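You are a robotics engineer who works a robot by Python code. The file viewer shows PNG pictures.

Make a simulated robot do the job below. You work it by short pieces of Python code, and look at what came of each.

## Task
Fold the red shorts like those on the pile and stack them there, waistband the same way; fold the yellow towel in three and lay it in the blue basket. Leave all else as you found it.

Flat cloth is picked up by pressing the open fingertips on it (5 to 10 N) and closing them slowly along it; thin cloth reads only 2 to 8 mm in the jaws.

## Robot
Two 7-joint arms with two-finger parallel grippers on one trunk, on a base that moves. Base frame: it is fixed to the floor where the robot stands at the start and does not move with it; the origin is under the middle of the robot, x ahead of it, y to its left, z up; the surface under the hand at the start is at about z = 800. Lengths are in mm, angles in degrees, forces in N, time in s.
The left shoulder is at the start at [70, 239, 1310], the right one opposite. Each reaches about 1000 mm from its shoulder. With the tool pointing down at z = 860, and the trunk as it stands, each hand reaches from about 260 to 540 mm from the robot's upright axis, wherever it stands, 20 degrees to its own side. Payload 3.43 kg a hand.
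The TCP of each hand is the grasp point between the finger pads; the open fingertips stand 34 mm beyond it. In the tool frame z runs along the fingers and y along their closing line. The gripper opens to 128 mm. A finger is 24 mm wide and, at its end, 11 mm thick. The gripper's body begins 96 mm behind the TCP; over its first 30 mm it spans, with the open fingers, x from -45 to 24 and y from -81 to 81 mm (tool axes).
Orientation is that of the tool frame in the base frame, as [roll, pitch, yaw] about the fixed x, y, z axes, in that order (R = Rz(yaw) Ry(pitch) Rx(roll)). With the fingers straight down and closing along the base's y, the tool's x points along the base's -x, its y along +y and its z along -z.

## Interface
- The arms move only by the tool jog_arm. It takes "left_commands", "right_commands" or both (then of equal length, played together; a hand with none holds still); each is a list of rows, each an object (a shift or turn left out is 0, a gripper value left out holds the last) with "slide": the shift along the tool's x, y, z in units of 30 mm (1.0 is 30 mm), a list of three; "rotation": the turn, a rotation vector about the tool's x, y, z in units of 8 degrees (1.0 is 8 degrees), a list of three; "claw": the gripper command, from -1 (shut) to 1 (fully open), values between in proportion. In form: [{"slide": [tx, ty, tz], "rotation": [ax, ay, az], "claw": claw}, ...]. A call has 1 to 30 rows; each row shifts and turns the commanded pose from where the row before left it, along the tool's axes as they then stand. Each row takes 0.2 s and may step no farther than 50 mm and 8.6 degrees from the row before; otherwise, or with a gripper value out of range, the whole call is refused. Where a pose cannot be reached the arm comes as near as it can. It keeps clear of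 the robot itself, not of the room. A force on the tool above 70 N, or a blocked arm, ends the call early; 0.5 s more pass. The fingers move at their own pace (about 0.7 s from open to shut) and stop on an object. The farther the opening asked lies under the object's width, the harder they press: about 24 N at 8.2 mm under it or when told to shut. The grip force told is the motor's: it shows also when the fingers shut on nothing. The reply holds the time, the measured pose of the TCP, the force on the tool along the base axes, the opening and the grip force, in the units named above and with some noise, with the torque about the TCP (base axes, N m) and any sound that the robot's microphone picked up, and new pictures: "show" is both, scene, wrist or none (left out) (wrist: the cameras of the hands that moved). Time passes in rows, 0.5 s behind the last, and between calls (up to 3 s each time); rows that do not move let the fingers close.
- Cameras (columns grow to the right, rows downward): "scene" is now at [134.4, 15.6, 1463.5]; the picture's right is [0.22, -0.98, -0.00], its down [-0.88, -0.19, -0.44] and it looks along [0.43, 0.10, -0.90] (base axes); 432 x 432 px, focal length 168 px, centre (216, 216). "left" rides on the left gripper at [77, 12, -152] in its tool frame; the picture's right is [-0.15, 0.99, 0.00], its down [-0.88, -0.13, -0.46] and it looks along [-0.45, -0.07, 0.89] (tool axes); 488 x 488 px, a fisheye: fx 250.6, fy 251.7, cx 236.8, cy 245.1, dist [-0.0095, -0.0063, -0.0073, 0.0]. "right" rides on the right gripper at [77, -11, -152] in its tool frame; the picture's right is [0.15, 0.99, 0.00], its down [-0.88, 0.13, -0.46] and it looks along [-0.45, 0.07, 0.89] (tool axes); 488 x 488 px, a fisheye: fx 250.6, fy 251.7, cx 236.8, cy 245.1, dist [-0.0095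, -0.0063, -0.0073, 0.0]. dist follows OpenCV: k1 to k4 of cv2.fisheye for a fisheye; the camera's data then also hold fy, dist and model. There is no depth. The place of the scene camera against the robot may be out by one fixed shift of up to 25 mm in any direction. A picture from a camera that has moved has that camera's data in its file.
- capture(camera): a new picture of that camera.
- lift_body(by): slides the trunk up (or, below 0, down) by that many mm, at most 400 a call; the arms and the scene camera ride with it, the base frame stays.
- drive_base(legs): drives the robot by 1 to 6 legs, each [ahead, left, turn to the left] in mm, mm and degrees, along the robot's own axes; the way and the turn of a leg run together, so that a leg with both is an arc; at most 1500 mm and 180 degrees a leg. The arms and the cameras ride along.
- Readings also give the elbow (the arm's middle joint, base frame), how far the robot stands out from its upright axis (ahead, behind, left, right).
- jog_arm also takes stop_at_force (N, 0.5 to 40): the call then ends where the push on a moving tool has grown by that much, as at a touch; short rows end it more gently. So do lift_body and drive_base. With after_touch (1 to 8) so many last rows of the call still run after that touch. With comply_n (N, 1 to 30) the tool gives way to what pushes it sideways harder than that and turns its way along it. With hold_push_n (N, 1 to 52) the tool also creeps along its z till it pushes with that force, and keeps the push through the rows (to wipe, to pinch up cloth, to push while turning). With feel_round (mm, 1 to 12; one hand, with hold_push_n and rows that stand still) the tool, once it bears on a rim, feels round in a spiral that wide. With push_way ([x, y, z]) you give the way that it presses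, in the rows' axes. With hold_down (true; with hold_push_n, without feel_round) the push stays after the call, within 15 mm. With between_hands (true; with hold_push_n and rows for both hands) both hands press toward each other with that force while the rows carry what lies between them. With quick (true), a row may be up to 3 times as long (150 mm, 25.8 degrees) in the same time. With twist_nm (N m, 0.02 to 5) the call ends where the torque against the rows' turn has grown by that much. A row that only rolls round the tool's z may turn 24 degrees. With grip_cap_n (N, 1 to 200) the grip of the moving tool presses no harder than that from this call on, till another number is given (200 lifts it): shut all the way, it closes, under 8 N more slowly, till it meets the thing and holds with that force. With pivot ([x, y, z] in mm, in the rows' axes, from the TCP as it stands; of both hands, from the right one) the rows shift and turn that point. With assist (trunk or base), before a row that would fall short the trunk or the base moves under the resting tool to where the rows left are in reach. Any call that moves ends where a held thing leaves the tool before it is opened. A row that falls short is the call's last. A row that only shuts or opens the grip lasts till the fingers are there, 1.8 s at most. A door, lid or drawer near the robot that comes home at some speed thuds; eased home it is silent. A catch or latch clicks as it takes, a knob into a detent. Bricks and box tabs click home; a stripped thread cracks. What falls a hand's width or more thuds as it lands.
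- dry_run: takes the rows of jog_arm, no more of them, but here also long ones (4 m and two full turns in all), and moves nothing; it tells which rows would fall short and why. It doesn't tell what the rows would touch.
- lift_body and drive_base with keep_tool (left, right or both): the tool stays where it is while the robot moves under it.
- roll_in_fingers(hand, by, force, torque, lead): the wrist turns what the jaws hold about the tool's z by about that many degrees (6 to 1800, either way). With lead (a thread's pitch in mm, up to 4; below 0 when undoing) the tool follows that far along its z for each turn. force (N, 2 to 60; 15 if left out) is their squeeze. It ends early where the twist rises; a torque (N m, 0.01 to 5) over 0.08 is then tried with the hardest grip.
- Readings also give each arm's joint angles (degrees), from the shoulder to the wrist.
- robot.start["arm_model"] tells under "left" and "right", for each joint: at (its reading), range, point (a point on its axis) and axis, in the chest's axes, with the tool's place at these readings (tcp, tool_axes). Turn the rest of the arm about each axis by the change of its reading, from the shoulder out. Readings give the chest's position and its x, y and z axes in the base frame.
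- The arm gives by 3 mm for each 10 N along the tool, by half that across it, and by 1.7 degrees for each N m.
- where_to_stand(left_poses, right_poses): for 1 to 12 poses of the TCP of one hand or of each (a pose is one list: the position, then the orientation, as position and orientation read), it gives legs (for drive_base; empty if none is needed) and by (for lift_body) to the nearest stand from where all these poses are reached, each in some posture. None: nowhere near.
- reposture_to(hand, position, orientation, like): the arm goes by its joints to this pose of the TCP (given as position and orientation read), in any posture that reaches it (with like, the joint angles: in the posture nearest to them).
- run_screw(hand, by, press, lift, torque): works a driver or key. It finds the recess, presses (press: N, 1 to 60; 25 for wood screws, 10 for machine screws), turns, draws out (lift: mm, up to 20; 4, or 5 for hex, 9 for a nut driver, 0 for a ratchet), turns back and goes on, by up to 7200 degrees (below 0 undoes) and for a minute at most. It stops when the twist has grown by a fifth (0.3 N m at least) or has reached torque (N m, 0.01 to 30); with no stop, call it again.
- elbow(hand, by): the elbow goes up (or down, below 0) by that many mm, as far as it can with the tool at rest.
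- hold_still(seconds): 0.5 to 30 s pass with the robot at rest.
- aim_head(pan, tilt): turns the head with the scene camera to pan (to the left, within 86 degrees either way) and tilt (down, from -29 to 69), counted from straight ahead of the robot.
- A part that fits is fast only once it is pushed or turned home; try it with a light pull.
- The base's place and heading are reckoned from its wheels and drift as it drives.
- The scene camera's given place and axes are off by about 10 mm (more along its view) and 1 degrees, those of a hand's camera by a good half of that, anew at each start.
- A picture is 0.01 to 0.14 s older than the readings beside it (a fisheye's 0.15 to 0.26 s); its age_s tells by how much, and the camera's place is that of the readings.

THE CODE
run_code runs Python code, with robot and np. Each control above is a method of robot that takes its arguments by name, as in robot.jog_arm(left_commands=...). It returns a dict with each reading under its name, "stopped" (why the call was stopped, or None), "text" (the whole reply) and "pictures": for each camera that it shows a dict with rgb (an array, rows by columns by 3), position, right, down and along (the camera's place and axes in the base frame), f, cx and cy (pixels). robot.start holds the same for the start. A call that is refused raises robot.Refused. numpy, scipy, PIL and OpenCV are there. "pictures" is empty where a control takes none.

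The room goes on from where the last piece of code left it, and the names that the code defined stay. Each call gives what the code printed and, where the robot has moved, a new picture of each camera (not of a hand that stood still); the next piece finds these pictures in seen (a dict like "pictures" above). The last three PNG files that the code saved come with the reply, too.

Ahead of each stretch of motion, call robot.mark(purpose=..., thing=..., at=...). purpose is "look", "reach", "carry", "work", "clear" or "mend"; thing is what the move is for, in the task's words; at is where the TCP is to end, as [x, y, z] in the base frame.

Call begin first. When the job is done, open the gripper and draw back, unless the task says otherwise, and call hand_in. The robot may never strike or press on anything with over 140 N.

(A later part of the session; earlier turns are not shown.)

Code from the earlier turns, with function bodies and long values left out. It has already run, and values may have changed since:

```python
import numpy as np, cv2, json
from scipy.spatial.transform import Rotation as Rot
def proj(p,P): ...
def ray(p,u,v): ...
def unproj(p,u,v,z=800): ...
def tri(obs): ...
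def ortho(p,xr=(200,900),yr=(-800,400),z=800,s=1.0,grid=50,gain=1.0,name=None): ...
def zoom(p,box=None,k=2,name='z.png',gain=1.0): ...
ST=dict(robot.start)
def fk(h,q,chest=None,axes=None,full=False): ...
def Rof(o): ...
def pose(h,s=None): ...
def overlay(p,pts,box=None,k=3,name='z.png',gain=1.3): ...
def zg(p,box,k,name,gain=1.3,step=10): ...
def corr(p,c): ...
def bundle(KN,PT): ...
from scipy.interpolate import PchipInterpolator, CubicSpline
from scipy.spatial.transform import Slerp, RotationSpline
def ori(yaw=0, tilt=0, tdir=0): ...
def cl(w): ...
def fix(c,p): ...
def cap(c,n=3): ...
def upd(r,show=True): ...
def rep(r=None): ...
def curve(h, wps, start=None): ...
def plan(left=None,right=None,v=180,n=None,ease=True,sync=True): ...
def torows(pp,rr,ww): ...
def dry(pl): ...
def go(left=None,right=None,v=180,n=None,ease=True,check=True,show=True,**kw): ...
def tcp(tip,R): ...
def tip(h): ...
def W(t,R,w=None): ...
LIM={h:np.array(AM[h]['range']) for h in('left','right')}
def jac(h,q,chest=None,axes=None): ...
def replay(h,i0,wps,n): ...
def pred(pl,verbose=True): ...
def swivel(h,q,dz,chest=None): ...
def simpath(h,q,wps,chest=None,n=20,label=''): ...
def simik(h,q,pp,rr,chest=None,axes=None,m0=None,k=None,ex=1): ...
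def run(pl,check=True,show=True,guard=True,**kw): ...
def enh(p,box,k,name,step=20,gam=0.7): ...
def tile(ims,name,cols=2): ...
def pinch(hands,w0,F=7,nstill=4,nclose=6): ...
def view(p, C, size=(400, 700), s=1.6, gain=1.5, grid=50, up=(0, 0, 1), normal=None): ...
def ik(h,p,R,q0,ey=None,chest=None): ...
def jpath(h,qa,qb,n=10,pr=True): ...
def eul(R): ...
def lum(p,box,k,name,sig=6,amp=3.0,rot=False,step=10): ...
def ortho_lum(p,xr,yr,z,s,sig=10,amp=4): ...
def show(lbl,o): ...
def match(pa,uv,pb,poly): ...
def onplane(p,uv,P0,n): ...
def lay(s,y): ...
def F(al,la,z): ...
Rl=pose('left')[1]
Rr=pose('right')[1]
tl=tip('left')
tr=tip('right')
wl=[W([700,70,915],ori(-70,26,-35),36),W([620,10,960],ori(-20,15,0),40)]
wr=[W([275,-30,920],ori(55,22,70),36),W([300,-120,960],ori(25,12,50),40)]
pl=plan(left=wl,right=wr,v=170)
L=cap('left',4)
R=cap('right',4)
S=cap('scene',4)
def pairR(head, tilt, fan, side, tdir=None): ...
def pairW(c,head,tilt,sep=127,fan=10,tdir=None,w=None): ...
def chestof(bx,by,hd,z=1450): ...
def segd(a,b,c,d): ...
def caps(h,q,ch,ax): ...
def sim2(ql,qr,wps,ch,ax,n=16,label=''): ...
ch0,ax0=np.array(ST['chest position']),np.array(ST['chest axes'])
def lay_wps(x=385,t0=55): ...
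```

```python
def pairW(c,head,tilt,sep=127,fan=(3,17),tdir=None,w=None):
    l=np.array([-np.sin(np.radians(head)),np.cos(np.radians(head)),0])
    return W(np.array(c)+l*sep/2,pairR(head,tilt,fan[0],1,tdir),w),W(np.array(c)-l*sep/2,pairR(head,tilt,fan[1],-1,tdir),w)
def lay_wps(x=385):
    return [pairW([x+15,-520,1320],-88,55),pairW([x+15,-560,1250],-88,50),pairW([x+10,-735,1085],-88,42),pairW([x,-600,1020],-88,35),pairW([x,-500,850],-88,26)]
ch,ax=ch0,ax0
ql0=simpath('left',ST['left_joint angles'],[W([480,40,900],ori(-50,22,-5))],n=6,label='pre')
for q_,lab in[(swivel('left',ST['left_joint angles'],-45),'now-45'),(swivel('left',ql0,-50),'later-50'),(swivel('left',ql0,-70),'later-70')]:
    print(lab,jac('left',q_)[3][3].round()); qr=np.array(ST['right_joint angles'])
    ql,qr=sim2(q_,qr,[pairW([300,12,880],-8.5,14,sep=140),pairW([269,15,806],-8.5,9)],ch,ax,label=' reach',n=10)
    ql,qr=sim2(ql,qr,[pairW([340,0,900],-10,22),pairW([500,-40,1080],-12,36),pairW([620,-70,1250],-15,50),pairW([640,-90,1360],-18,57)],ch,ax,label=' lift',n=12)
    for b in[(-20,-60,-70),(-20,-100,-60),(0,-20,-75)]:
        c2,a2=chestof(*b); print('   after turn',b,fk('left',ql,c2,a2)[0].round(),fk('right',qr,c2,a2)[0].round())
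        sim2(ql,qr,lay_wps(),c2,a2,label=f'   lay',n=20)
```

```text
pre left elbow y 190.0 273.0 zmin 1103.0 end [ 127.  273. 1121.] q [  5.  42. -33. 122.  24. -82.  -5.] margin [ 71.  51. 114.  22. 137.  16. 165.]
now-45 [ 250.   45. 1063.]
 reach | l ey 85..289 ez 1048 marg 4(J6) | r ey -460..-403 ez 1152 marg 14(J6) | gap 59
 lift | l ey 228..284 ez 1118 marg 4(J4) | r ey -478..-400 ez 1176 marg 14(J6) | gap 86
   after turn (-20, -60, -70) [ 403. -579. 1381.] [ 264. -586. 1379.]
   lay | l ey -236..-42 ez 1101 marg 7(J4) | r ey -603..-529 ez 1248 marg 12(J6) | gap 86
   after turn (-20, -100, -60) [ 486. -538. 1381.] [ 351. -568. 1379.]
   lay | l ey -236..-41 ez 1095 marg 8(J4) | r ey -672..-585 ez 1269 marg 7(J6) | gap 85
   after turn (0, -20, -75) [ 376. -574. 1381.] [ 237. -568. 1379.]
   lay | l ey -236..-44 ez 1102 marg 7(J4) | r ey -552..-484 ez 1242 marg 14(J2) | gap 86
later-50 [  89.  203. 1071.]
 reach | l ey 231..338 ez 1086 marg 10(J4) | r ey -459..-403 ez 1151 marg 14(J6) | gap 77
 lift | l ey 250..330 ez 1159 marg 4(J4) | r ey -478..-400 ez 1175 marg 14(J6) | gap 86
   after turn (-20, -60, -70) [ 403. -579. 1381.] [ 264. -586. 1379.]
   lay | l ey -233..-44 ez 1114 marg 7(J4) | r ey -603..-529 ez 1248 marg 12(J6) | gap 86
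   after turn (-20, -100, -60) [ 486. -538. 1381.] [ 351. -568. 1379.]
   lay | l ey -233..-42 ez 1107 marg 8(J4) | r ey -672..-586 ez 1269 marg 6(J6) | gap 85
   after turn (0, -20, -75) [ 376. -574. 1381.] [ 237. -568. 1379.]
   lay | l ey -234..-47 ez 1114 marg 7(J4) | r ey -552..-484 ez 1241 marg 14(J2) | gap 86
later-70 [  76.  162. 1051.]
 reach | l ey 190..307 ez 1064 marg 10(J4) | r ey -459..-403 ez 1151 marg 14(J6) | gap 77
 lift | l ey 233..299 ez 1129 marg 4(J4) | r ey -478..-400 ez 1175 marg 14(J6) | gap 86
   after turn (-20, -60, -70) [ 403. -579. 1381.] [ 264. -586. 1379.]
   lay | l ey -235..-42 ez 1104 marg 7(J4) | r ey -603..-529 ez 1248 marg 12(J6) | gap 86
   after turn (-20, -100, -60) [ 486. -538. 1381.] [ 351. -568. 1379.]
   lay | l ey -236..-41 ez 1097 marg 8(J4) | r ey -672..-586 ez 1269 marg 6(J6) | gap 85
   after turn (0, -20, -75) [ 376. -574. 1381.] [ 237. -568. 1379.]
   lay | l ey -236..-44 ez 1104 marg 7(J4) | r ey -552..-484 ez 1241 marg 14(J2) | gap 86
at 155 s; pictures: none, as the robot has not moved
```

```python
robot.mark(purpose='reach',thing='red shorts, waistband',at=list(pairW([269,15,806],-8.5,9)[0][0]))
r=upd(robot.drive_base(legs=[[0,-90,0]]),False)
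r=upd(robot.elbow(hand='left',by=-40))
a,b=pairW([282,12,885],-8.5,12,sep=134,w=54)
pl=plan(left=[W([430,10,915],ori(-55,20,-10),48),a],right=[W([272,-130,920],ori(55,17,60),48),b],v=170); pred(pl); print(dry(pl))
r=run(pl)
L=cap('left',5); R=cap('right',5)
tile([ortho(L,(200,400),(-120,160),z=812,s=2.6,grid=20,gain=1.9),ortho(R,(200,400),(-120,160),z=812,s=2.6,grid=20,gain=1.7)],'a.png',1)
LC,RC=L,R
```

```text
t 158.2 stopped None base [-0.7, -333.6, -0.0] chest [4.3, -329.9, 1450.6] out [640.0, 300.0, 390.0, 310.0]
  left [611.2, -81.8, 992.0] [174.5, 13.8, 159.2] F [-0.1, 0.5, -0.7] w 38.5 g 0.0 elb [253.0, -10.0, 1071.0] q [21.5, 11.8, -11.3, 103.7, 13.1, -107.4, -6.1]
  right [295.2, -216.7, 993.8] [174.9, 11.0, -155.4] F [0.3, 0.0, 0.5] w 40.0 g 0.0 elb [365.0, -565.0, 1139.0] q [43.7, 3.6, -93.2, 122.8, 35.3, -103.0, 84.8]
  > stops so far: 1
left elbow y 4.0 283.0 zmin 1063.0 end [ -29.  283. 1258.] q [-36.  61.  -6. 130.  38. -64. -59.] margin [ 30.  37. 135.  14. 126.   8. 113.]
right elbow y -559.0 -424.0 zmin 1146.0 end [ 357. -424. 1167.] q [  47.  -16. -112.   97.   28.  -83.   39.] margin [111.   7.  35.  22. 128.  14.  87.]
every row is in reach
left elbow y 4.0 283.0 zmin 1063.0 end [ -29.  283. 1258.] q [-36.  61.  -6. 130.  38. -64. -59.] margin [ 30.  37. 135.  14. 126.   8. 113.]
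right elbow y -559.0 -424.0 zmin 1146.0 end [ 357. -424. 1167.] q [  47.  -16. -112.   97.   28.  -83.   39.] margin [111.   7.  35.  22. 128.  14.  87.]
Traceback (most recent call last):
  File "code75", line 7, in <module>
    r=run(pl)
  File "code20", line 9, in run
    pred(pl); raise RuntimeError('elbow too near the wall or table')
              ^^^^^^^^^^^^^^^^^^^^^^^^^^^^^^^^^^^^^^^^^^^^^^^^^^^^^^
RuntimeError: elbow too near the wall or table
at 158 s; pictures: scene, right, left
```

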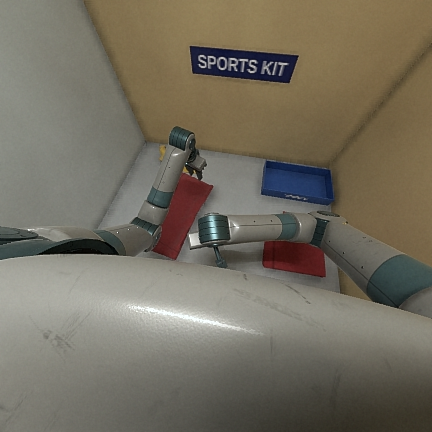

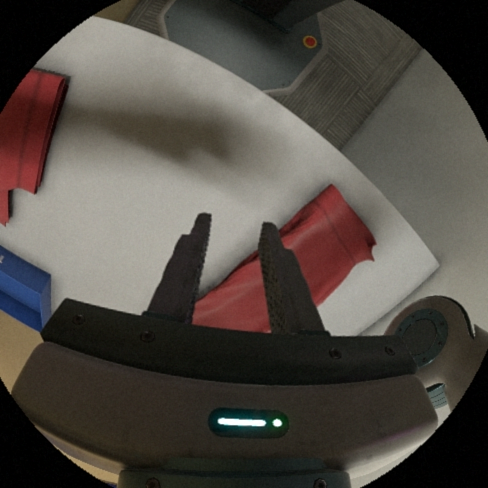

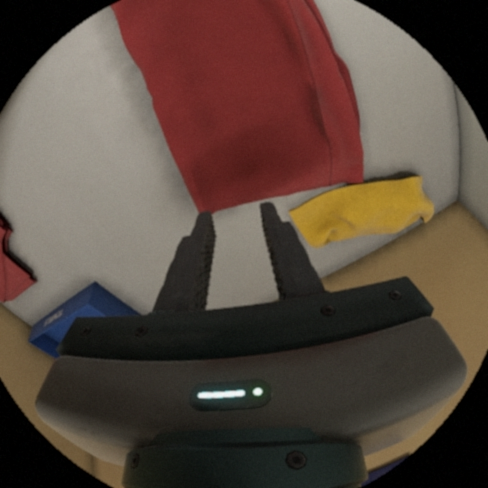

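```python
for mid in[W([380,50,890],ori(-75,18,-8)),W([340,65,885],ori(-88,14,-8))]:
  q1=simpath('left',ST['left_joint angles'],[mid],n=9,label='mid')
  for dz in(-50,-80,-110):
    q=swivel('left',q1,dz); print('  ',dz,jac('left',q)[3][3].round(),q.round())
    q=simpath('left',q,[a,pairW([269,15,806],-8.5,9)[0]],n=7,label='     grip')
    simpath('left',q,[w[0] for w in [pairW([340,0,900],-10,22),pairW([500,-50,1080],-12,36),pairW([620,-100,1250],-15,50),pairW([640,-150,1360],-18,57)]],n=18,label='     lift')
```

```text
mid left elbow y 23.0 219.0 zmin 1065.0 end [  -2.  219. 1159.] q [-20.  47.  -9. 127.  32. -76. -43.] margin [ 46.  39. 134.  17. 132.   9. 129.]
   -50 [ -26.  155. 1109.] [-21.  35.   2. 127.  30. -83. -56.]
     grip left elbow y 179.0 223.0 zmin 1136.0 end [ -71.  198. 1163.] q [-32.  42.  -3. 118.  35. -70. -78.] margin [ 31.  61. 142.  15. 125.  35.  94.]
     lift left elbow y 161.0 226.0 zmin 1157.0 end [ 342.  161. 1233.] q [ 46.  37. -14. 130.  49. -96. -64.] margin [ 34.  60. 133.   9. 115.  19.  95.]
   -80 [ -32.  103. 1080.] [-20.  26.   8. 127.  28. -88. -65.]
     grip left elbow y 127.0 174.0 zmin 1102.0 end [ -90.  151. 1132.] q [-32.  34.   4. 118.  33. -75. -87.] margin [ 32.  53. 136.  15. 126.  29.  85.]
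     lift left elbow y 143.0 182.0 zmin 1117.0 end [ 348.  143. 1221.] q [ 45.  34. -11. 130.  48. -99. -66.] margin [ 34.  57. 136.   9. 116.  16.  85.]
   -110 [ -26.   35. 1050.] [-18.  16.  16. 127.  24. -94. -77.]
     grip left elbow y 58.0 106.0 zmin 1066.0 end [ -98.   86. 1096.] q [-30.  23.  13. 118.  31. -83. -99.] margin [ 35.  42. 129.  15. 129.  22.  73.]
     lift left elbow y 90.0 139.0 zmin 1074.0 end [ 351.  134. 1215.] q [  45.   32.  -10.  130.   47. -100.  -68.] margin [ 36.  47. 130.   9. 117.  15.  74.]
mid left elbow y 27.0 249.0 zmin 1066.0 end [ -10.  249. 1197.] q [-24.  53. -10. 128.  34. -73. -52.] margin [ 42.  40. 133.  16. 130.   8. 120.]
   -50 [ -41.  194. 1146.] [-26.  41.   0. 128.  33. -81. -64.]
     grip left elbow y 202.0 227.0 zmin 1166.0 end [ -69.  202. 1166.] q [-32.  43.  -3. 118.  35. -69. -77.] margin [ 30.  66. 143.  15. 125.  37.  95.]
     lift left elbow y 162.0 229.0 zmin 1160.0 end [ 342.  162. 1234.] q [ 46.  37. -14. 130.  49. -96. -64.] margin [ 34.  60. 133.   9. 115.  19.  96.]
   -80 [ -52.  153. 1117.] [-25.  34.   6. 128.  31. -86. -71.]
     grip left elbow y 163.0 186.0 zmin 1137.0 end [ -87.  163. 1139.] q [-32.  36.   3. 118.  34. -74. -85.] margin [ 32.  59. 138.  15. 126.  32.  87.]
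     lift left elbow y 146.0 192.0 zmin 1126.0 end [ 347.  146. 1223.] q [ 46.  34. -12. 130.  48. -98. -66.] margin [ 34.  57. 135.   9. 116.  17.  88.]
   -110 [ -56.  102. 1086.] [-24.  26.  12. 128.  29. -91. -81.]
     grip left elbow y 113.0 134.0 zmin 1103.0 end [ -97.  113. 1110.] q [-31.  28.   9. 118.  32. -80. -94.] margin [ 34.  51. 132.  15. 127.  26.  78.]
     lift left elbow y 118.0 149.0 zmin 1090.0 end [ 350.  137. 1217.] q [  45.   33.  -10.  130.   47. -100.  -67.] margin [ 35.  51. 133.   9. 117.  15.  79.]
at 158 s; pictures: none, as the robot has not moved
```

```python
a,b=pairW([278,12,880],-8.5,12,sep=134,w=54)
r=go(left=[W([380,50,890],ori(-75,18,-8),50)],right=[W([280,-110,910],ori(62,18,60),50)],v=180,show=False)
r=upd(robot.elbow(hand='left',by=-65))
pl=plan(left=[a],right=[b],v=150); pred(pl); r=run(pl)
L=cap('left',5); R=cap('right',5)
tile([ortho(L,(200,380),(-120,160),z=812,s=3.2,grid=20,gain=1.9),ortho(R,(200,380),(-120,160),z=812,s=3.2,grid=20,gain=1.7)],'a.png',1)
LC,RC=L,R
```

```text
t 162.5 stopped None base [-0.8, -333.6, -0.0] chest [2.5, -328.5, 1449.8] out [470.0, 300.0, 500.0, 300.0]
  left [369.6, 51.9, 921.8] [163.4, 7.0, 104.2] F [0.3, 0.7, -0.9] w 50.5 g 0.1 elb [-34.0, 98.0, 1079.0] q [-20.3, 25.7, 8.6, 127.3, 27.8, -88.6, -65.5]
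  right [274.5, -118.4, 942.3] [-179.3, 18.0, -118.1] F [-0.1, -0.1, 0.8] w 50.0 g 0.1 elb [379.0, -489.0, 1164.0] q [48.5, -6.7, -106.3, 108.2, 32.3, -85.2, 57.6]
  > stops so far: 1
left elbow y 107.0 171.0 zmin 1081.0 end [ -99.  171. 1149.] q [-35.  36.  11. 130.  38. -82. -84.] margin [ 31.  50. 136.  14. 126.  26.  88.]
right elbow y -482.0 -426.0 zmin 1159.0 end [ 349. -426. 1159.] q [  46.  -15. -111.   97.   27.  -84.   38.] margin [112.   8.  36.  37. 132.  30. 116.]
t 164.3 stopped None base [-0.7, -333.6, -0.0] chest [1.7, -327.9, 1450.5] out [460.0, 300.0, 580.0, 310.0]
  left [281.3, 80.7, 913.6] [167.8, 2.9, 80.6] F [0.5, 0.4, -0.4] w 53.5 g 0.1 elb [-99.0, 166.0, 1151.0] q [-34.7, 36.2, 10.9, 129.5, 37.4, -81.1, -84.2]
  right [260.0, -63.7, 912.0] [-167.6, 16.6, -94.6] F [0.2, 0.1, 0.5] w 53.0 g 0.1 elb [365.0, -421.0, 1177.0] q [49.0, -16.4, -114.2, 96.9, 29.7, -81.4, 41.8]
  > left joints allow a turn about the tool's z of: [130.0, -160.0]
  > right joints allow a turn about the tool's z of: [50.0, -30.0]
  > stops so far: 1
at 164 s; pictures: scene, right, left, a.png
```

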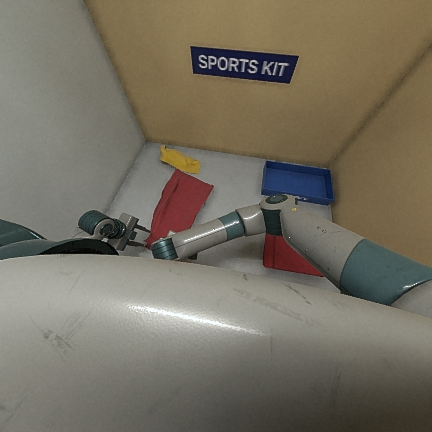

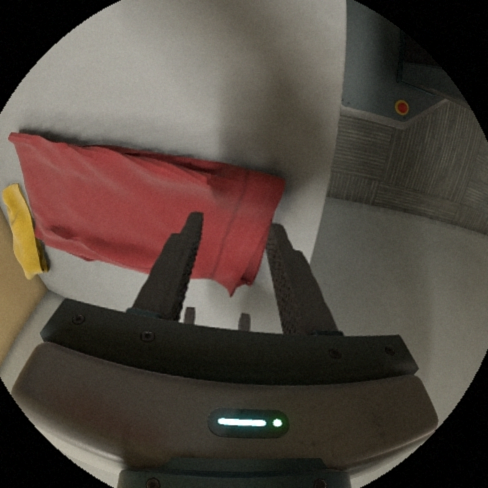

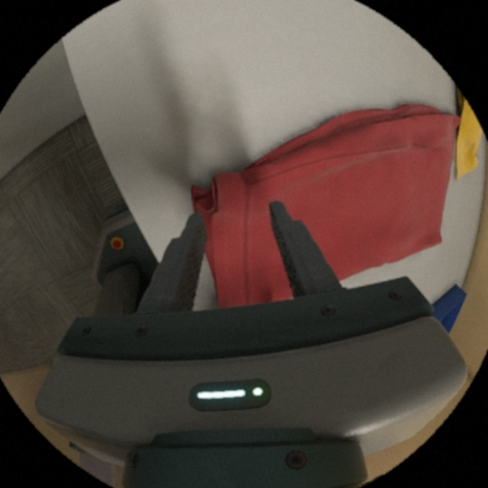

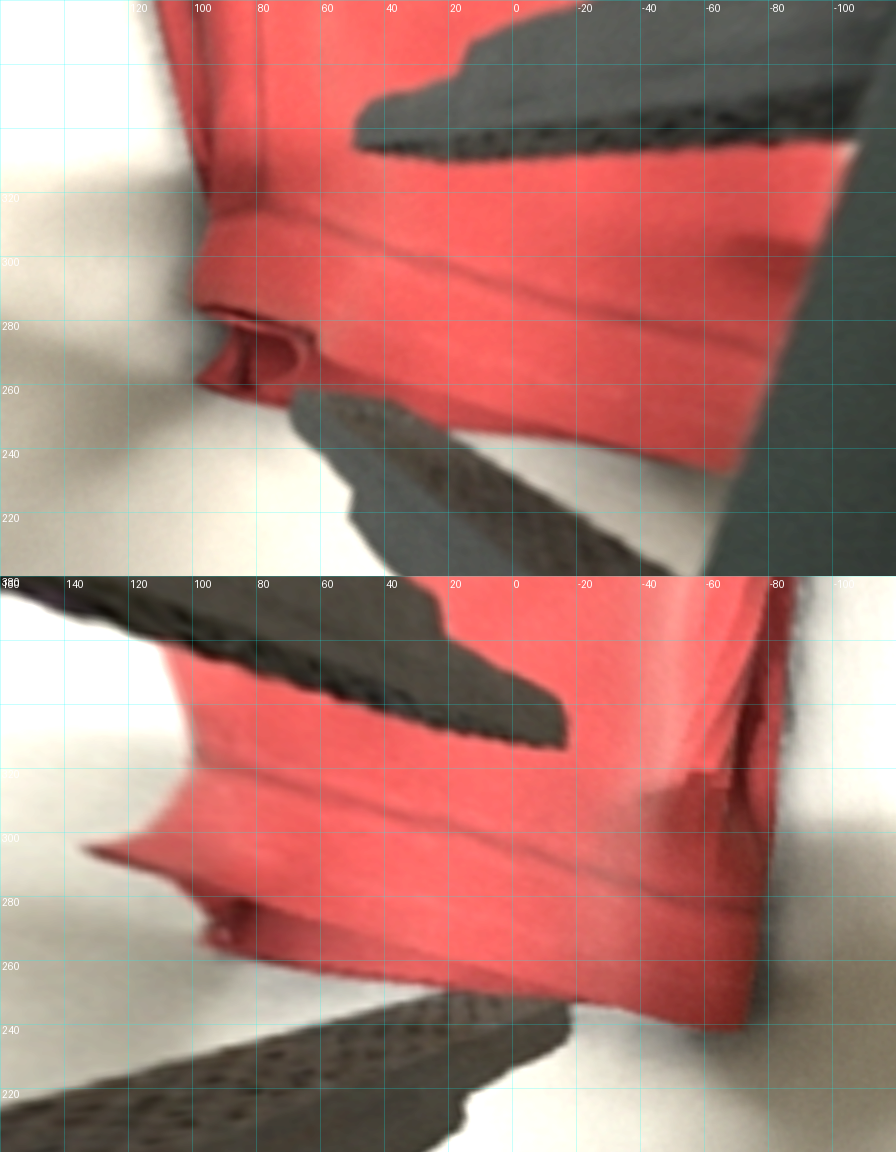

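```python
RLg=pairR(-8.5,9,3,1); RRg=pairR(-8.5,9,15,-1)
r=go(left=[W([275,68,845],RLg,54),W([275,68,811],RLg,54)],right=[W([257,-52,845],RRg,54),W([257,-50,814],RRg,54)],v=90)
r=pinch(['left','right'],54,F=8,nstill=4,nclose=7); print(tip('left'),tip('right'))
L=cap('left',2); R=cap('right',2)
tile([zoom(L,(130,100,350,320),3,'a.png',2.0),zoom(R,(130,100,350,320),3,'a.png',2.0)],'a.png')
```

```text
DRY: right hand would fall short: row 5, 6, 7 (row 5: the arm would meet the robot's body; short by 12.0 mm and 0.0 degrees; the last pose is in reach with the trunk moved by -50.0 mm; with assist the robot looks for a place from which the rows are in reach)
Traceback (most recent call last):
  File "code78", line 3, in <module>
    r=go(left=[W([275,68,845],RLg,54),W([275,68,811],RLg,54)],right=[W([257,-52,845],RRg,54),W([257,-50,814],RRg,54)],v=90)
  File "code10", line 81, in go
    return run(plan(left,right,v,n,ease),check,show,**kw)
  File "code20", line 10, in run
    return _run(pl,check,show,**kw)
  File "code10", line 71, in run
    if not t.startswith('every row'): print('DRY:',t); raise RuntimeError('not in reach')
                                                       ^^^^^^^^^^^^^^^^^^^^^^^^^^^^^^^^^^
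RuntimeError: not in reach
at 164 s; pictures: scene
```

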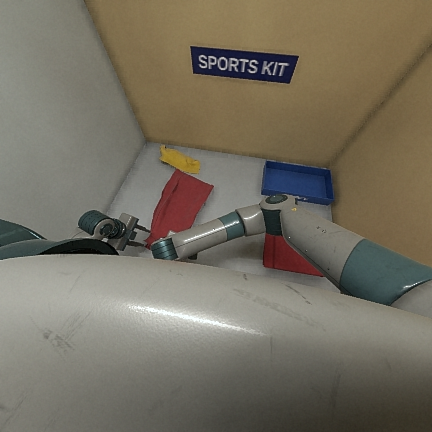

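```python
for fan,tl in[(15,9),(19,9),(23,9),(19,6),(27,9)]:
    RRg=pairR(-8.5,tl,fan,-1)
    print(fan,tl,dry(plan(left=[W([275,68,845],RLg,54),W([275,68,804],RLg,54)],right=[W([257,-48,845],RRg,54),W([257,-46,804],RRg,54)],v=90))[:150])
```

```text
15 9 right hand would fall short: row 4, 5, 6, 7 (row 4: the arm would meet the robot's body; short by 14.0 mm and 1.0 degrees; the last pose is in reach w
19 9 every row is in reach
23 9 every row is in reach
19 6 every row is in reach
27 9 every row is in reach
at 164 s; pictures: scene
```

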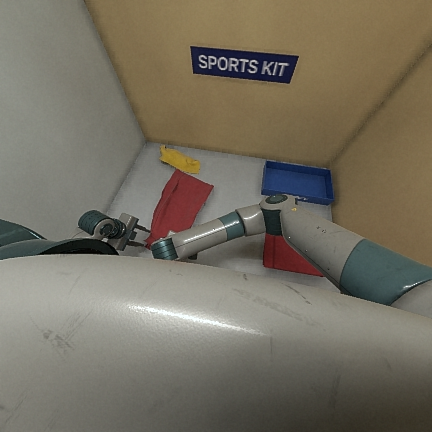

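```python
RRg=pairR(-8.5,9,21,-1)
r=go(left=[W([275,68,845],RLg,54),W([275,68,811],RLg,54)],right=[W([256,-54,845],RRg,54),W([256,-49,815],RRg,54)],v=90)
r=pinch(['left','right'],54,F=8,nstill=4,nclose=7); print(tip('left'),tip('right'))
L=cap('left',2); R=cap('right',2)
tile([zoom(L,(130,100,350,320),3,'a.png',2.0),zoom(R,(130,100,350,320),3,'a.png',2.0)],'a.png')
```

```text
t 166.4 stopped None base [-0.8, -333.6, -0.0] chest [1.7, -328.0, 1450.5] out [430.0, 300.0, 550.0, 310.0]
  left [270.3, 70.3, 844.7] [171.0, 2.9, 81.2] F [0.5, 0.2, 0.4] w 53.5 g 0.1 elb [-95.0, 142.0, 1130.0] q [-32.4, 32.8, 4.5, 120.5, 32.1, -76.9, -86.4]
  right [248.9, -59.7, 845.8] [-170.1, 20.7, -95.0] F [0.2, 0.0, 1.2] w 53.0 g 0.1 elb [338.0, -439.0, 1142.0] q [43.2, -14.0, -117.3, 89.5, 23.1, -70.0, 41.1]
  > left joints allow a turn about the tool's z of: [140.0, -140.0]
  > right joints allow a turn about the tool's z of: [50.0, -30.0]
  > stops so far: 1
t 175.1 stopped None base [-0.7, -333.6, -0.0] chest [1.3, -329.5, 1450.6] out [420.0, 300.0, 550.0, 310.0]
  left [272.2, 69.8, 840.7] [170.6, 2.7, 81.1] F [2.7, 0.4, 7.5] w 8.2 g 8.9 elb [-94.0, 143.0, 1130.0] q [-32.2, 32.9, 3.9, 119.7, 31.8, -75.7, -86.4]
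  right [251.8, -56.3, 839.2] [-170.1, 20.8, -94.9] F [1.1, -1.6, 9.9] w 12.2 g 22.7 elb [334.0, -437.0, 1140.0] q [42.5, -14.3, -117.1, 87.5, 23.0, -68.8, 40.1]
  > left joints allow a turn about the tool's z of: [140.0, -140.0]
  > right joints allow a turn about the tool's z of: [40.0, -20.0]
  > stops so far: 1
[277.44176296  67.37979216 807.19378393] [258.64016177 -44.94892863 807.88921327]
at 175 s; pictures: scene, right, left, a.png
```

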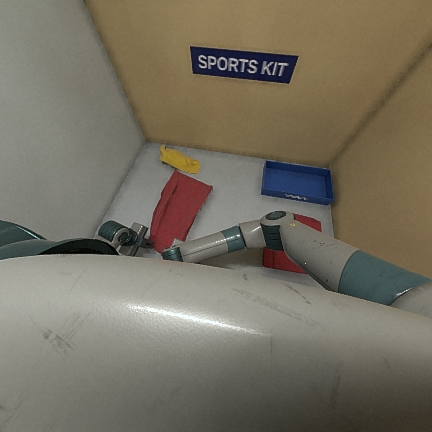

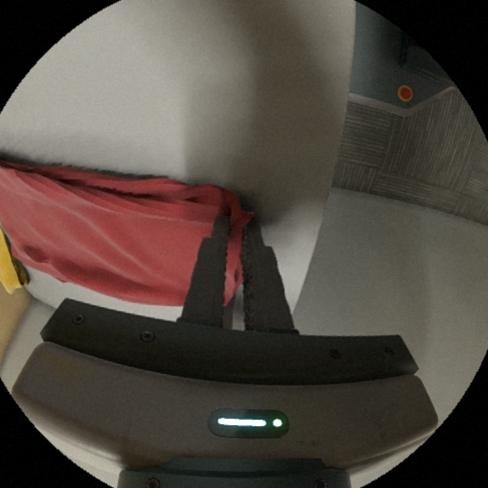

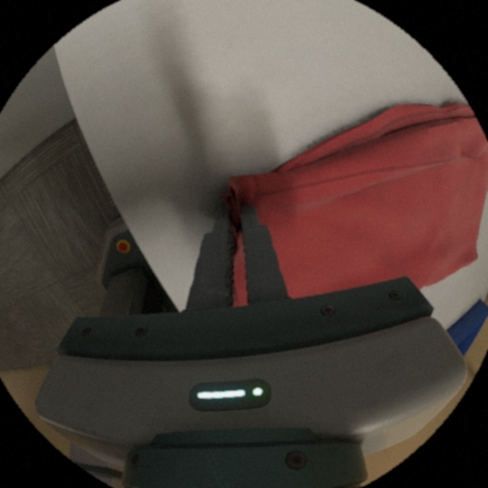

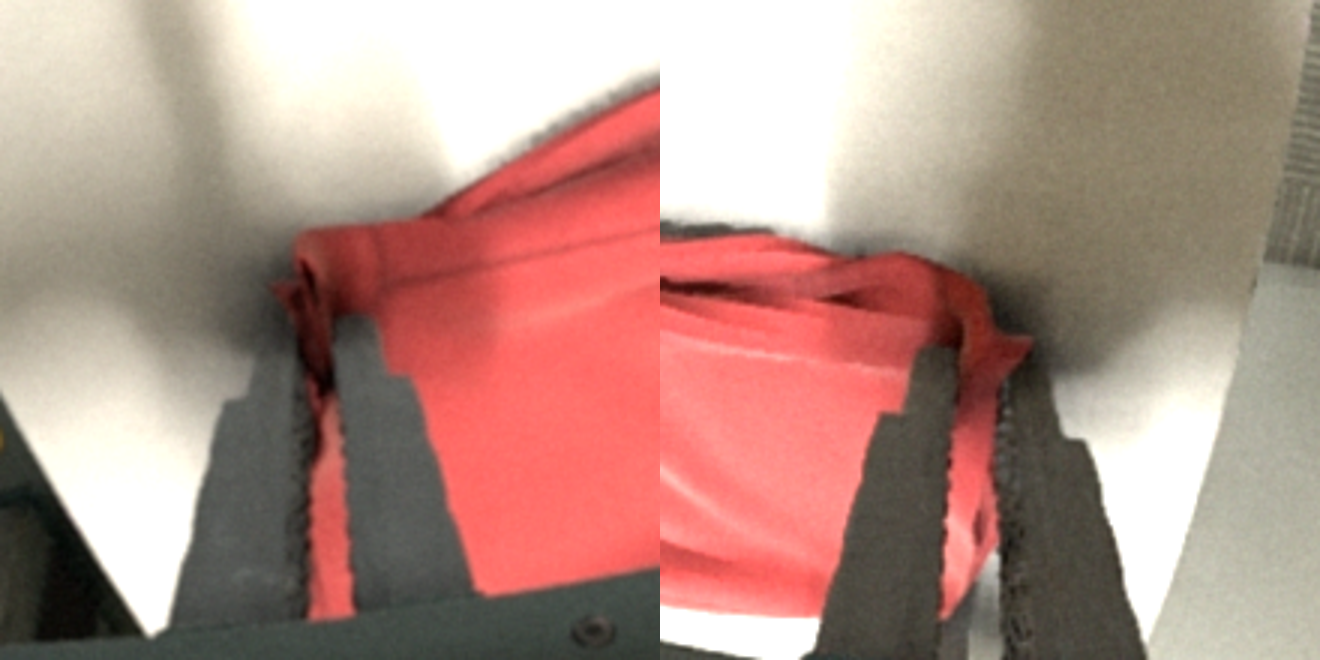

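```python
tl,tr=tip('left'),tip('right'); SEP=float(np.linalg.norm((tl-tr)[:2])); c0=(tl+tr)/2; print(SEP,c0,np.degrees(np.arctan2(*(tl-tr)[1::-1]))-90)
def PW(c,head,tilt,tdir=None,fan=(3,21)): return pairW(c,head,tilt,SEP+1,fan,tdir)
def gopair(wps,v=150,**kw):
    pl=plan(left=[w[0] for w in wps],right=[w[1] for w in wps],v=v); pred(pl); return run(pl,**kw)
robot.mark(purpose='carry',thing='red shorts',at=list(PW([640,-150,1360],-18,57)[0][0]))
r=gopair([PW(c0+[8,0,30],-9.5,12),PW([335,0,910],-10,22)],v=100)
L=cap('left',2); R=cap('right',2)
tile([zoom(L,(100,60,400,320),2.3,'a.png',2.0),zoom(R,(60,60,360,320),2.3,'a.png',2.0)],'a.png')
```

```text
113.89135929807753 [268.04096236  11.21543176 807.5414986 ] -9.502093846217306
left elbow y 147.0 165.0 zmin 1131.0 end [ -84.  165. 1137.] q [-31.  36.  10. 131.  37. -76. -84.] margin [ 32.  56. 137.  13. 127.  39.  86.]
right elbow y -445.0 -437.0 zmin 1138.0 end [ 347. -445. 1151.] q [  44.  -12. -107.   99.   16.  -88.   33.] margin [108.   9.  31.  45. 142.  27. 133.]
t 177.5 stopped None base [-0.7, -333.6, -0.0] chest [2.1, -327.8, 1450.5] out [470.0, 300.0, 580.0, 310.0]
  left [331.9, 60.9, 937.5] [158.7, 3.1, 79.1] F [0.1, 0.8, -0.9] w 8.0 g 7.5 elb [-81.0, 164.0, 1140.0] q [-31.1, 35.9, 9.6, 131.0, 36.5, -76.1, -83.7]
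  right [311.0, -66.3, 935.8] [-156.8, 19.3, -91.9] F [0.1, 1.1, 0.5] w 12.0 g 22.6 elb [378.0, -430.0, 1187.0] q [51.3, -15.2, -114.1, 98.9, 21.3, -85.2, 42.0]
  > left joints allow a turn about the tool's z of: [140.0, -160.0]
  > right joints allow a turn about the tool's z of: [70.0, -40.0]
  > stops so far: 1
at 177 s; pictures: scene, right, left, a.png
```

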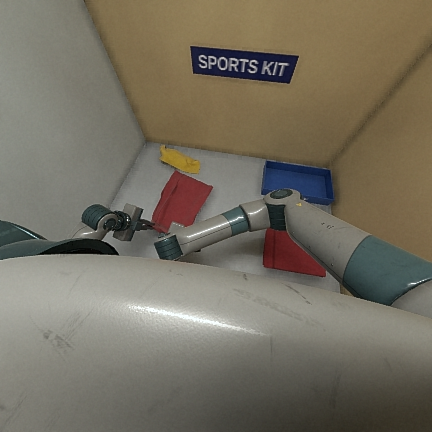

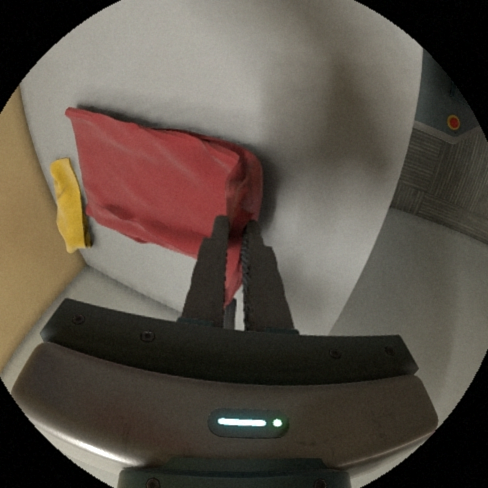

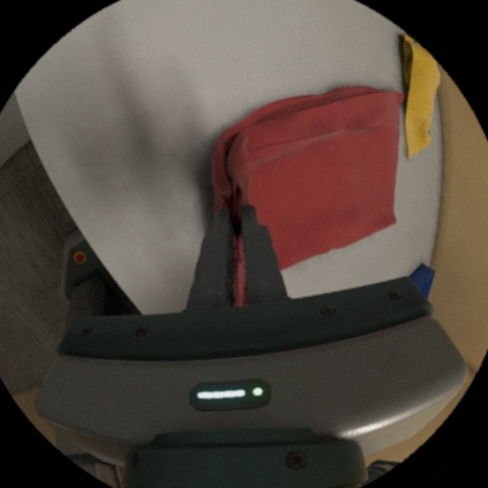

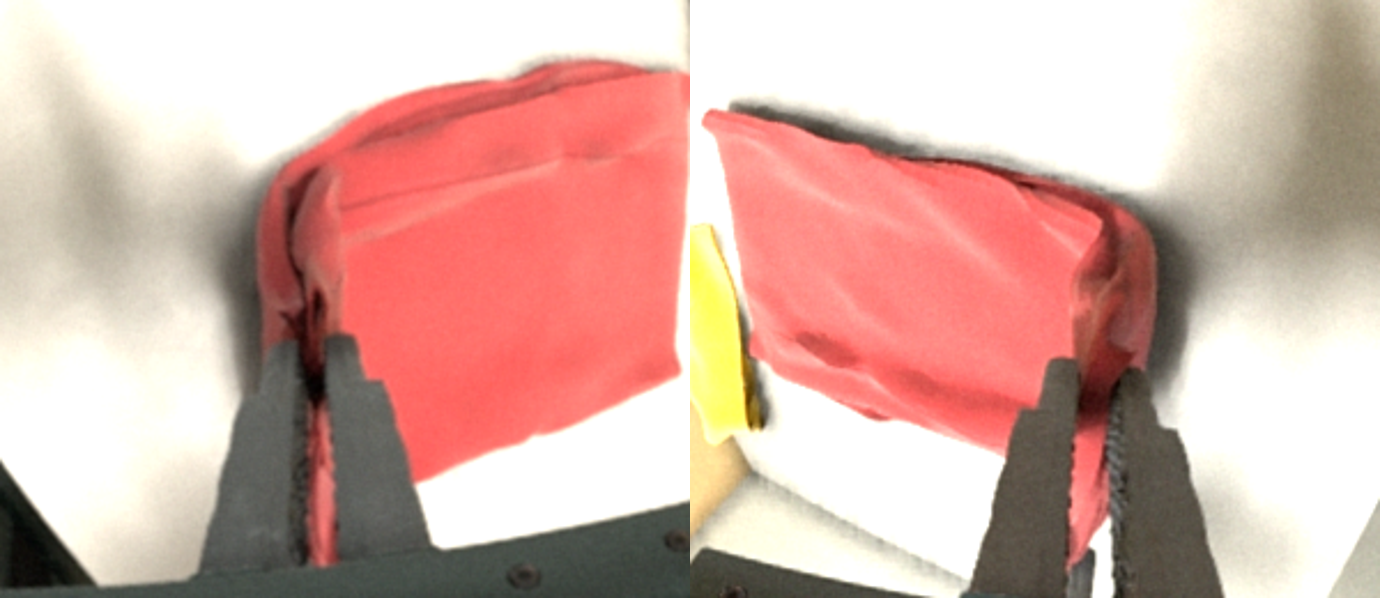

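```python
r=gopair([PW([490,-35,1080],-12,36),PW([610,-75,1250],-15,50),PW([640,-130,1365],-18,57)],v=170)
S=cap('scene',1); zoom(S,(120,20,320,220),5,'a.png',1.7)
```

```text
left elbow y 162.0 193.0 zmin 1123.0 end [ 339.  162. 1230.] q [ 46.  37. -11. 129.  50. -98. -66.] margin [ 36.  59. 136.   8. 114.  17.  89.]
right elbow y -532.0 -430.0 zmin 1188.0 end [ 488. -532. 1531.] q [ 101.   -0.  -91.  113.   42. -101.   26.] margin [ 69.   8.  35.  31. 122.  14. 132.]
t 182.8 stopped None base [-0.8, -333.6, -0.0] chest [5.8, -328.8, 1450.5] out [670.0, 300.0, 570.0, 300.0]
  left [628.2, -65.3, 1385.4] [122.7, 1.7, 69.2] F [0.6, 0.7, -2.9] w 8.0 g 9.0 elb [342.0, 152.0, 1226.0] q [45.2, 35.4, -8.4, 130.9, 50.6, -99.5, -66.5]
  right [592.4, -190.4, 1382.8] [-121.4, 11.4, -90.4] F [1.3, 3.7, 0.6] w 11.5 g 21.2 elb [493.0, -536.0, 1512.0] q [98.1, -0.3, -88.5, 114.0, 40.1, -104.3, 24.3]
  > left joints allow a turn about the tool's z of: [120.0, -250.0]
  > right joints allow a turn about the tool's z of: [160.0, -210.0]
  > stops so far: 1
at 183 s; pictures: scene, right, left, a.png
```

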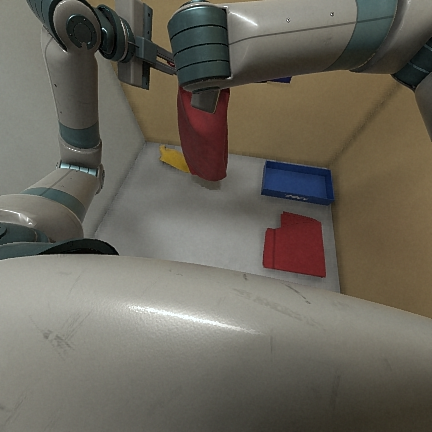

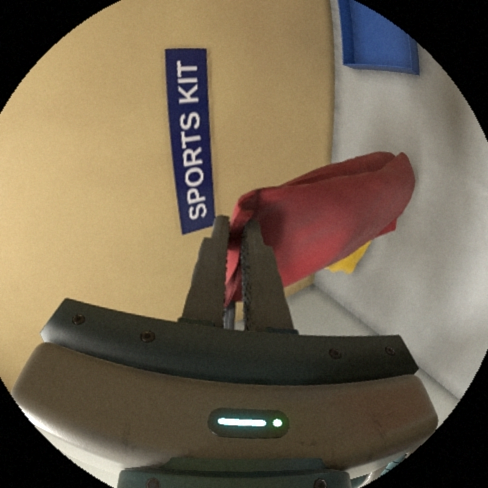

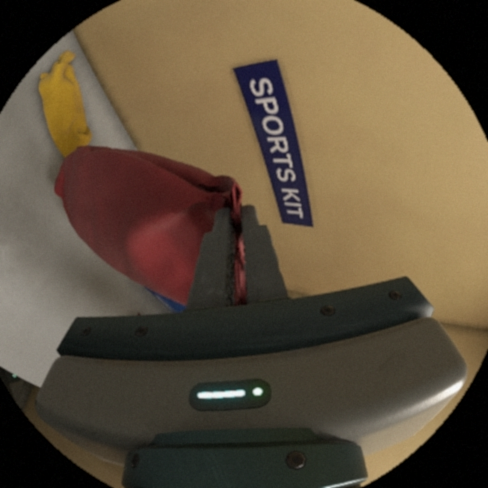

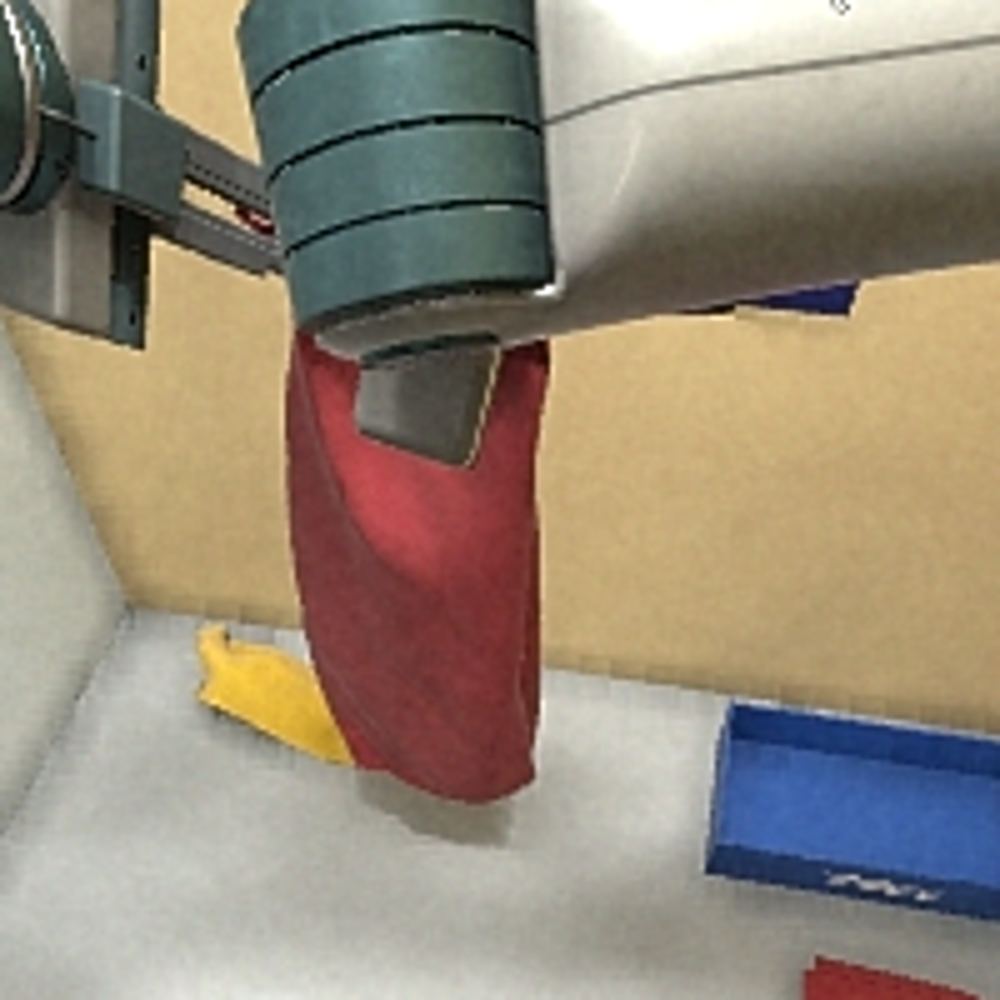

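```python
SD=cap('scene',2); LD=cap('left',2); RD_=cap('right',2)
robot.mark(purpose='carry',thing='red shorts (to the pile)',at=[450,-560,1385])
r=upd(robot.drive_base(legs=[[-183,226,-70]]))
print(tip('left'),tip('right'))
```

```text
t 189.5 stopped None base [-19.7, -55.3, -69.5] chest [-14.1, -61.7, 1450.5] out [670.0, 300.0, 570.0, 300.0]
  left [449.7, -553.7, 1385.1] [122.8, 1.3, -0.3] F [0.9, -0.7, -2.6] w 8.0 g 8.2 elb [554.0, -210.0, 1227.0] q [45.4, 35.4, -8.8, 131.0, 50.3, -99.7, -66.6]
  right [320.9, -562.9, 1382.8] [-121.4, 11.4, -160.0] F [3.2, 0.0, 0.7] w 11.5 g 21.7 elb [-37.0, -591.0, 1512.0] q [98.1, -0.4, -88.5, 113.9, 40.1, -104.3, 24.3]
  > stops so far: 1
[ 449.13250863 -582.27668488 1366.68666149] [ 334.11588184 -588.97302512 1365.43515539]
at 190 s; pictures: scene, right, left
```

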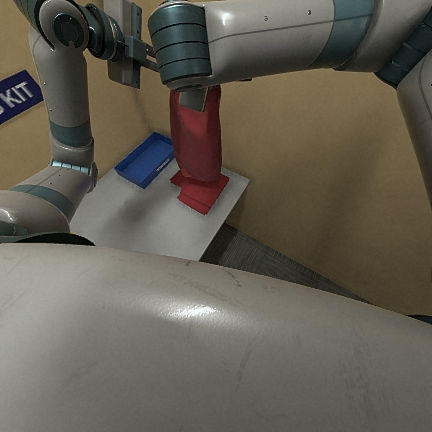

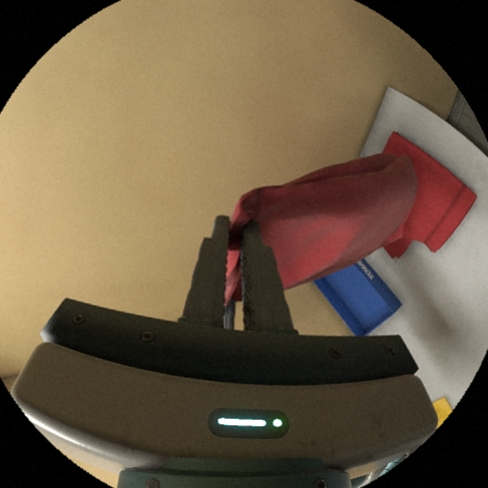

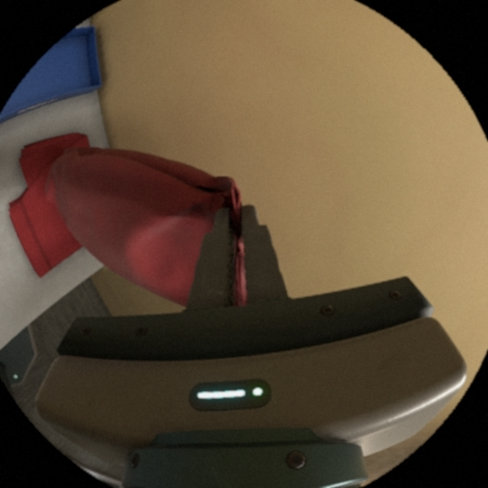

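```python
SE=cap('scene',3); LE=cap('left',3); RE=cap('right',3)
tile([ortho(p,(180,760),(-850,-400),z=820,s=1.0,gain=1.6) for p in(SE,LE,RE)],'a.png',3)
tile([zg(LE,(0,110,130,300),4.5,'b.png',2.0),zg(RE,(350,110,488,280),4.5,'b.png',2.0)],'b.png'); zg(SE,(160,140,240,220),10,'c.png',1.9)
```

```text
at 192 s; pictures: a.png, b.png, c.png
```

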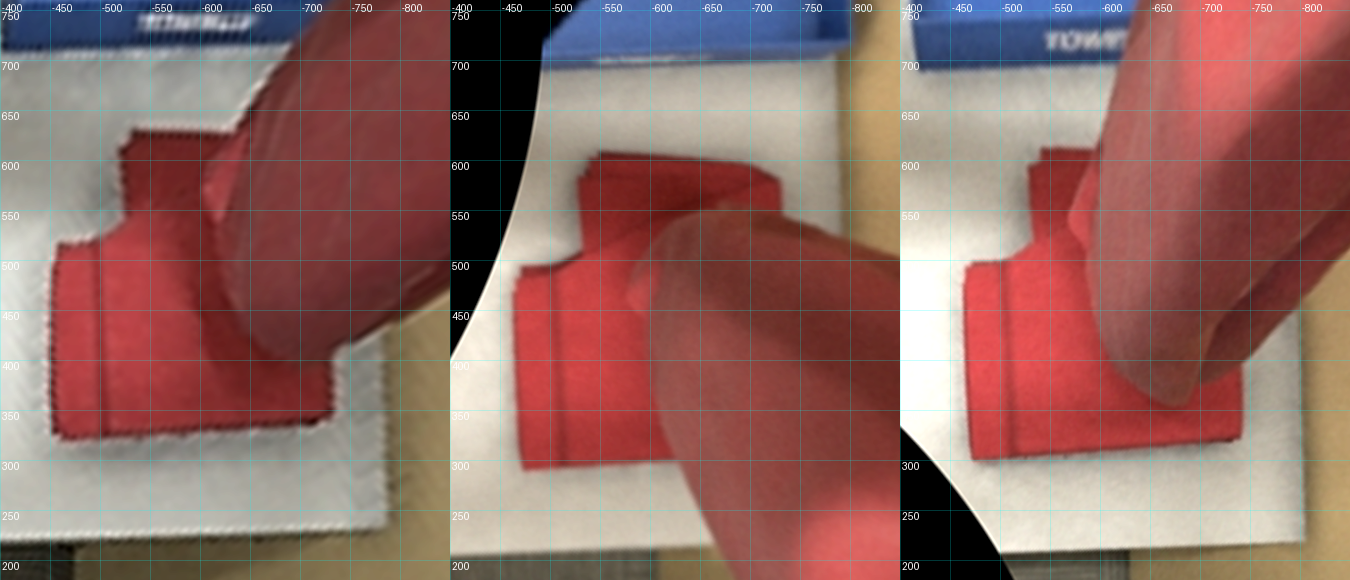

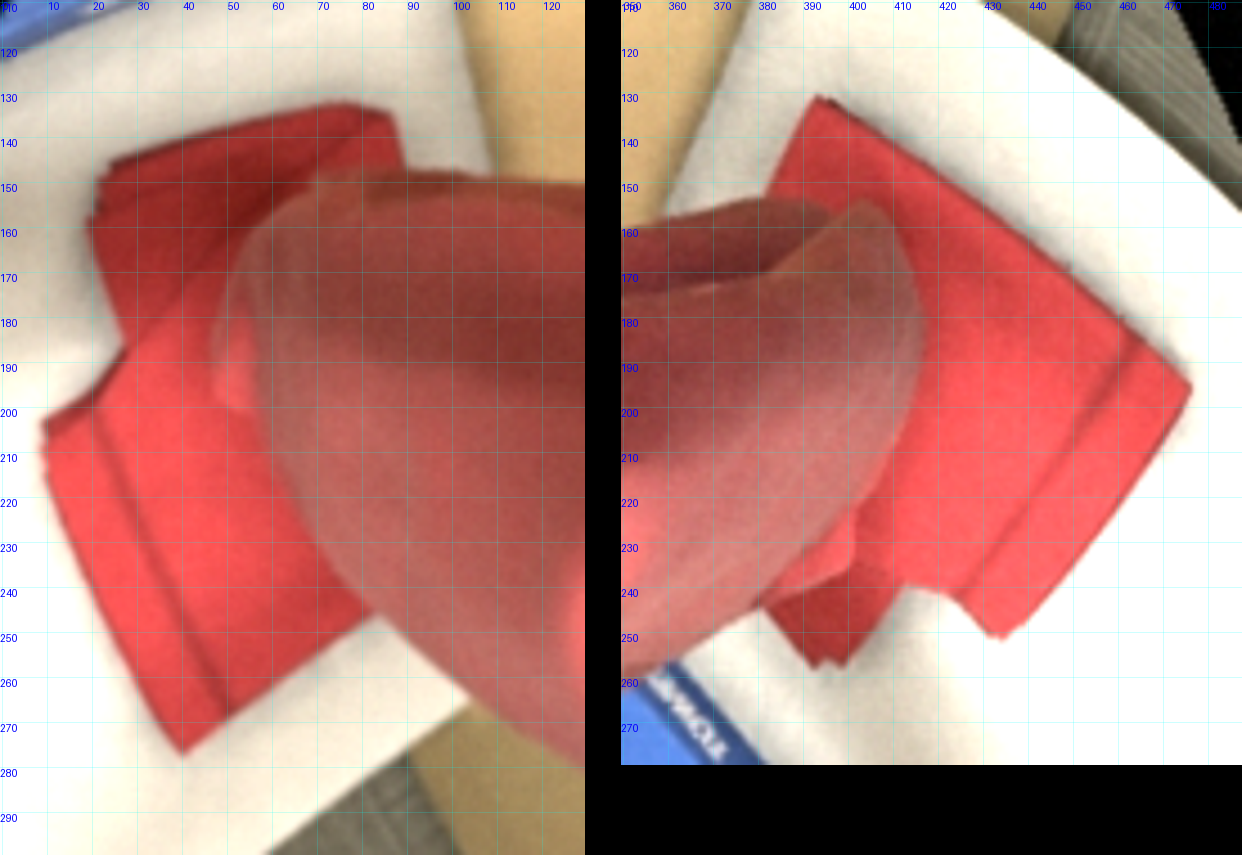

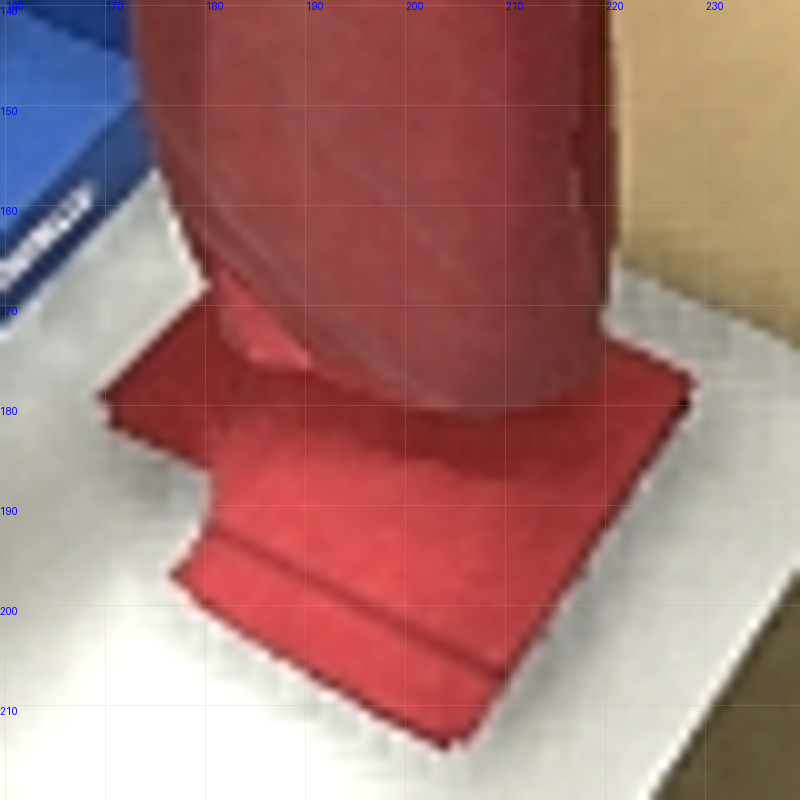

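```python
for lbl,o in[('pile wn',[(LE,40,277),(RE,476.5,195.5),]),('pile wf',[(LE,9,204),(RE,434,251.5)]),('pile leg',[(LE,24.5,145),(RE,392.5,258)]),('outer hem',[(LE,50,199.5),(RE,400,236)])]:
    X,e=tri(o); print(lbl,X.round(),np.round(e,1))
SE2=dict(SE); SE2['position']=SE['position']+[-22,-14,0]
print(tri([(SE2,205,214),(RE,476.5,195.5)]))
print('inner hem',tri([(SE2,219,174),(RE,404,154)]))
for uv in[(216,177.5),(210,180.5),(200,180),(192,177)]: print(match(SE2,uv,RE,[(404,154),(412,165),(416,183),(413,200),(405,218),(398,228)]))
```

```text
pile wn [ 297. -473.  837.] [0.1 0.1]
pile wf [ 492. -469.  823.] [2.1 2.1]
pile leg [ 608. -545.  827.] [4.3 4.3]
outer hem [ 468. -549.  953.] [0.9 0.9]
(array([ 301.10352838, -471.97371726,  820.48397684]), [np.float64(1.2518736454765034), np.float64(1.2518736454765849)])
inner hem (array([ 321.71496168, -639.29151452,  956.11878073]), [np.float64(2.0144099440946444), np.float64(2.0144099440948287)])
(array([ 330., -621.,  944.]), np.float64(0.1), array([411., 164.]))
(array([ 355., -603.,  922.]), np.float64(0.0), array([415., 178.]))
(array([ 400., -579.,  921.]), np.float64(0.1), array([413., 201.]))
(array([ 442., -569.,  927.]), np.float64(0.0), array([405., 218.]))
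at 192 s; pictures: none, as the robot has not moved
```

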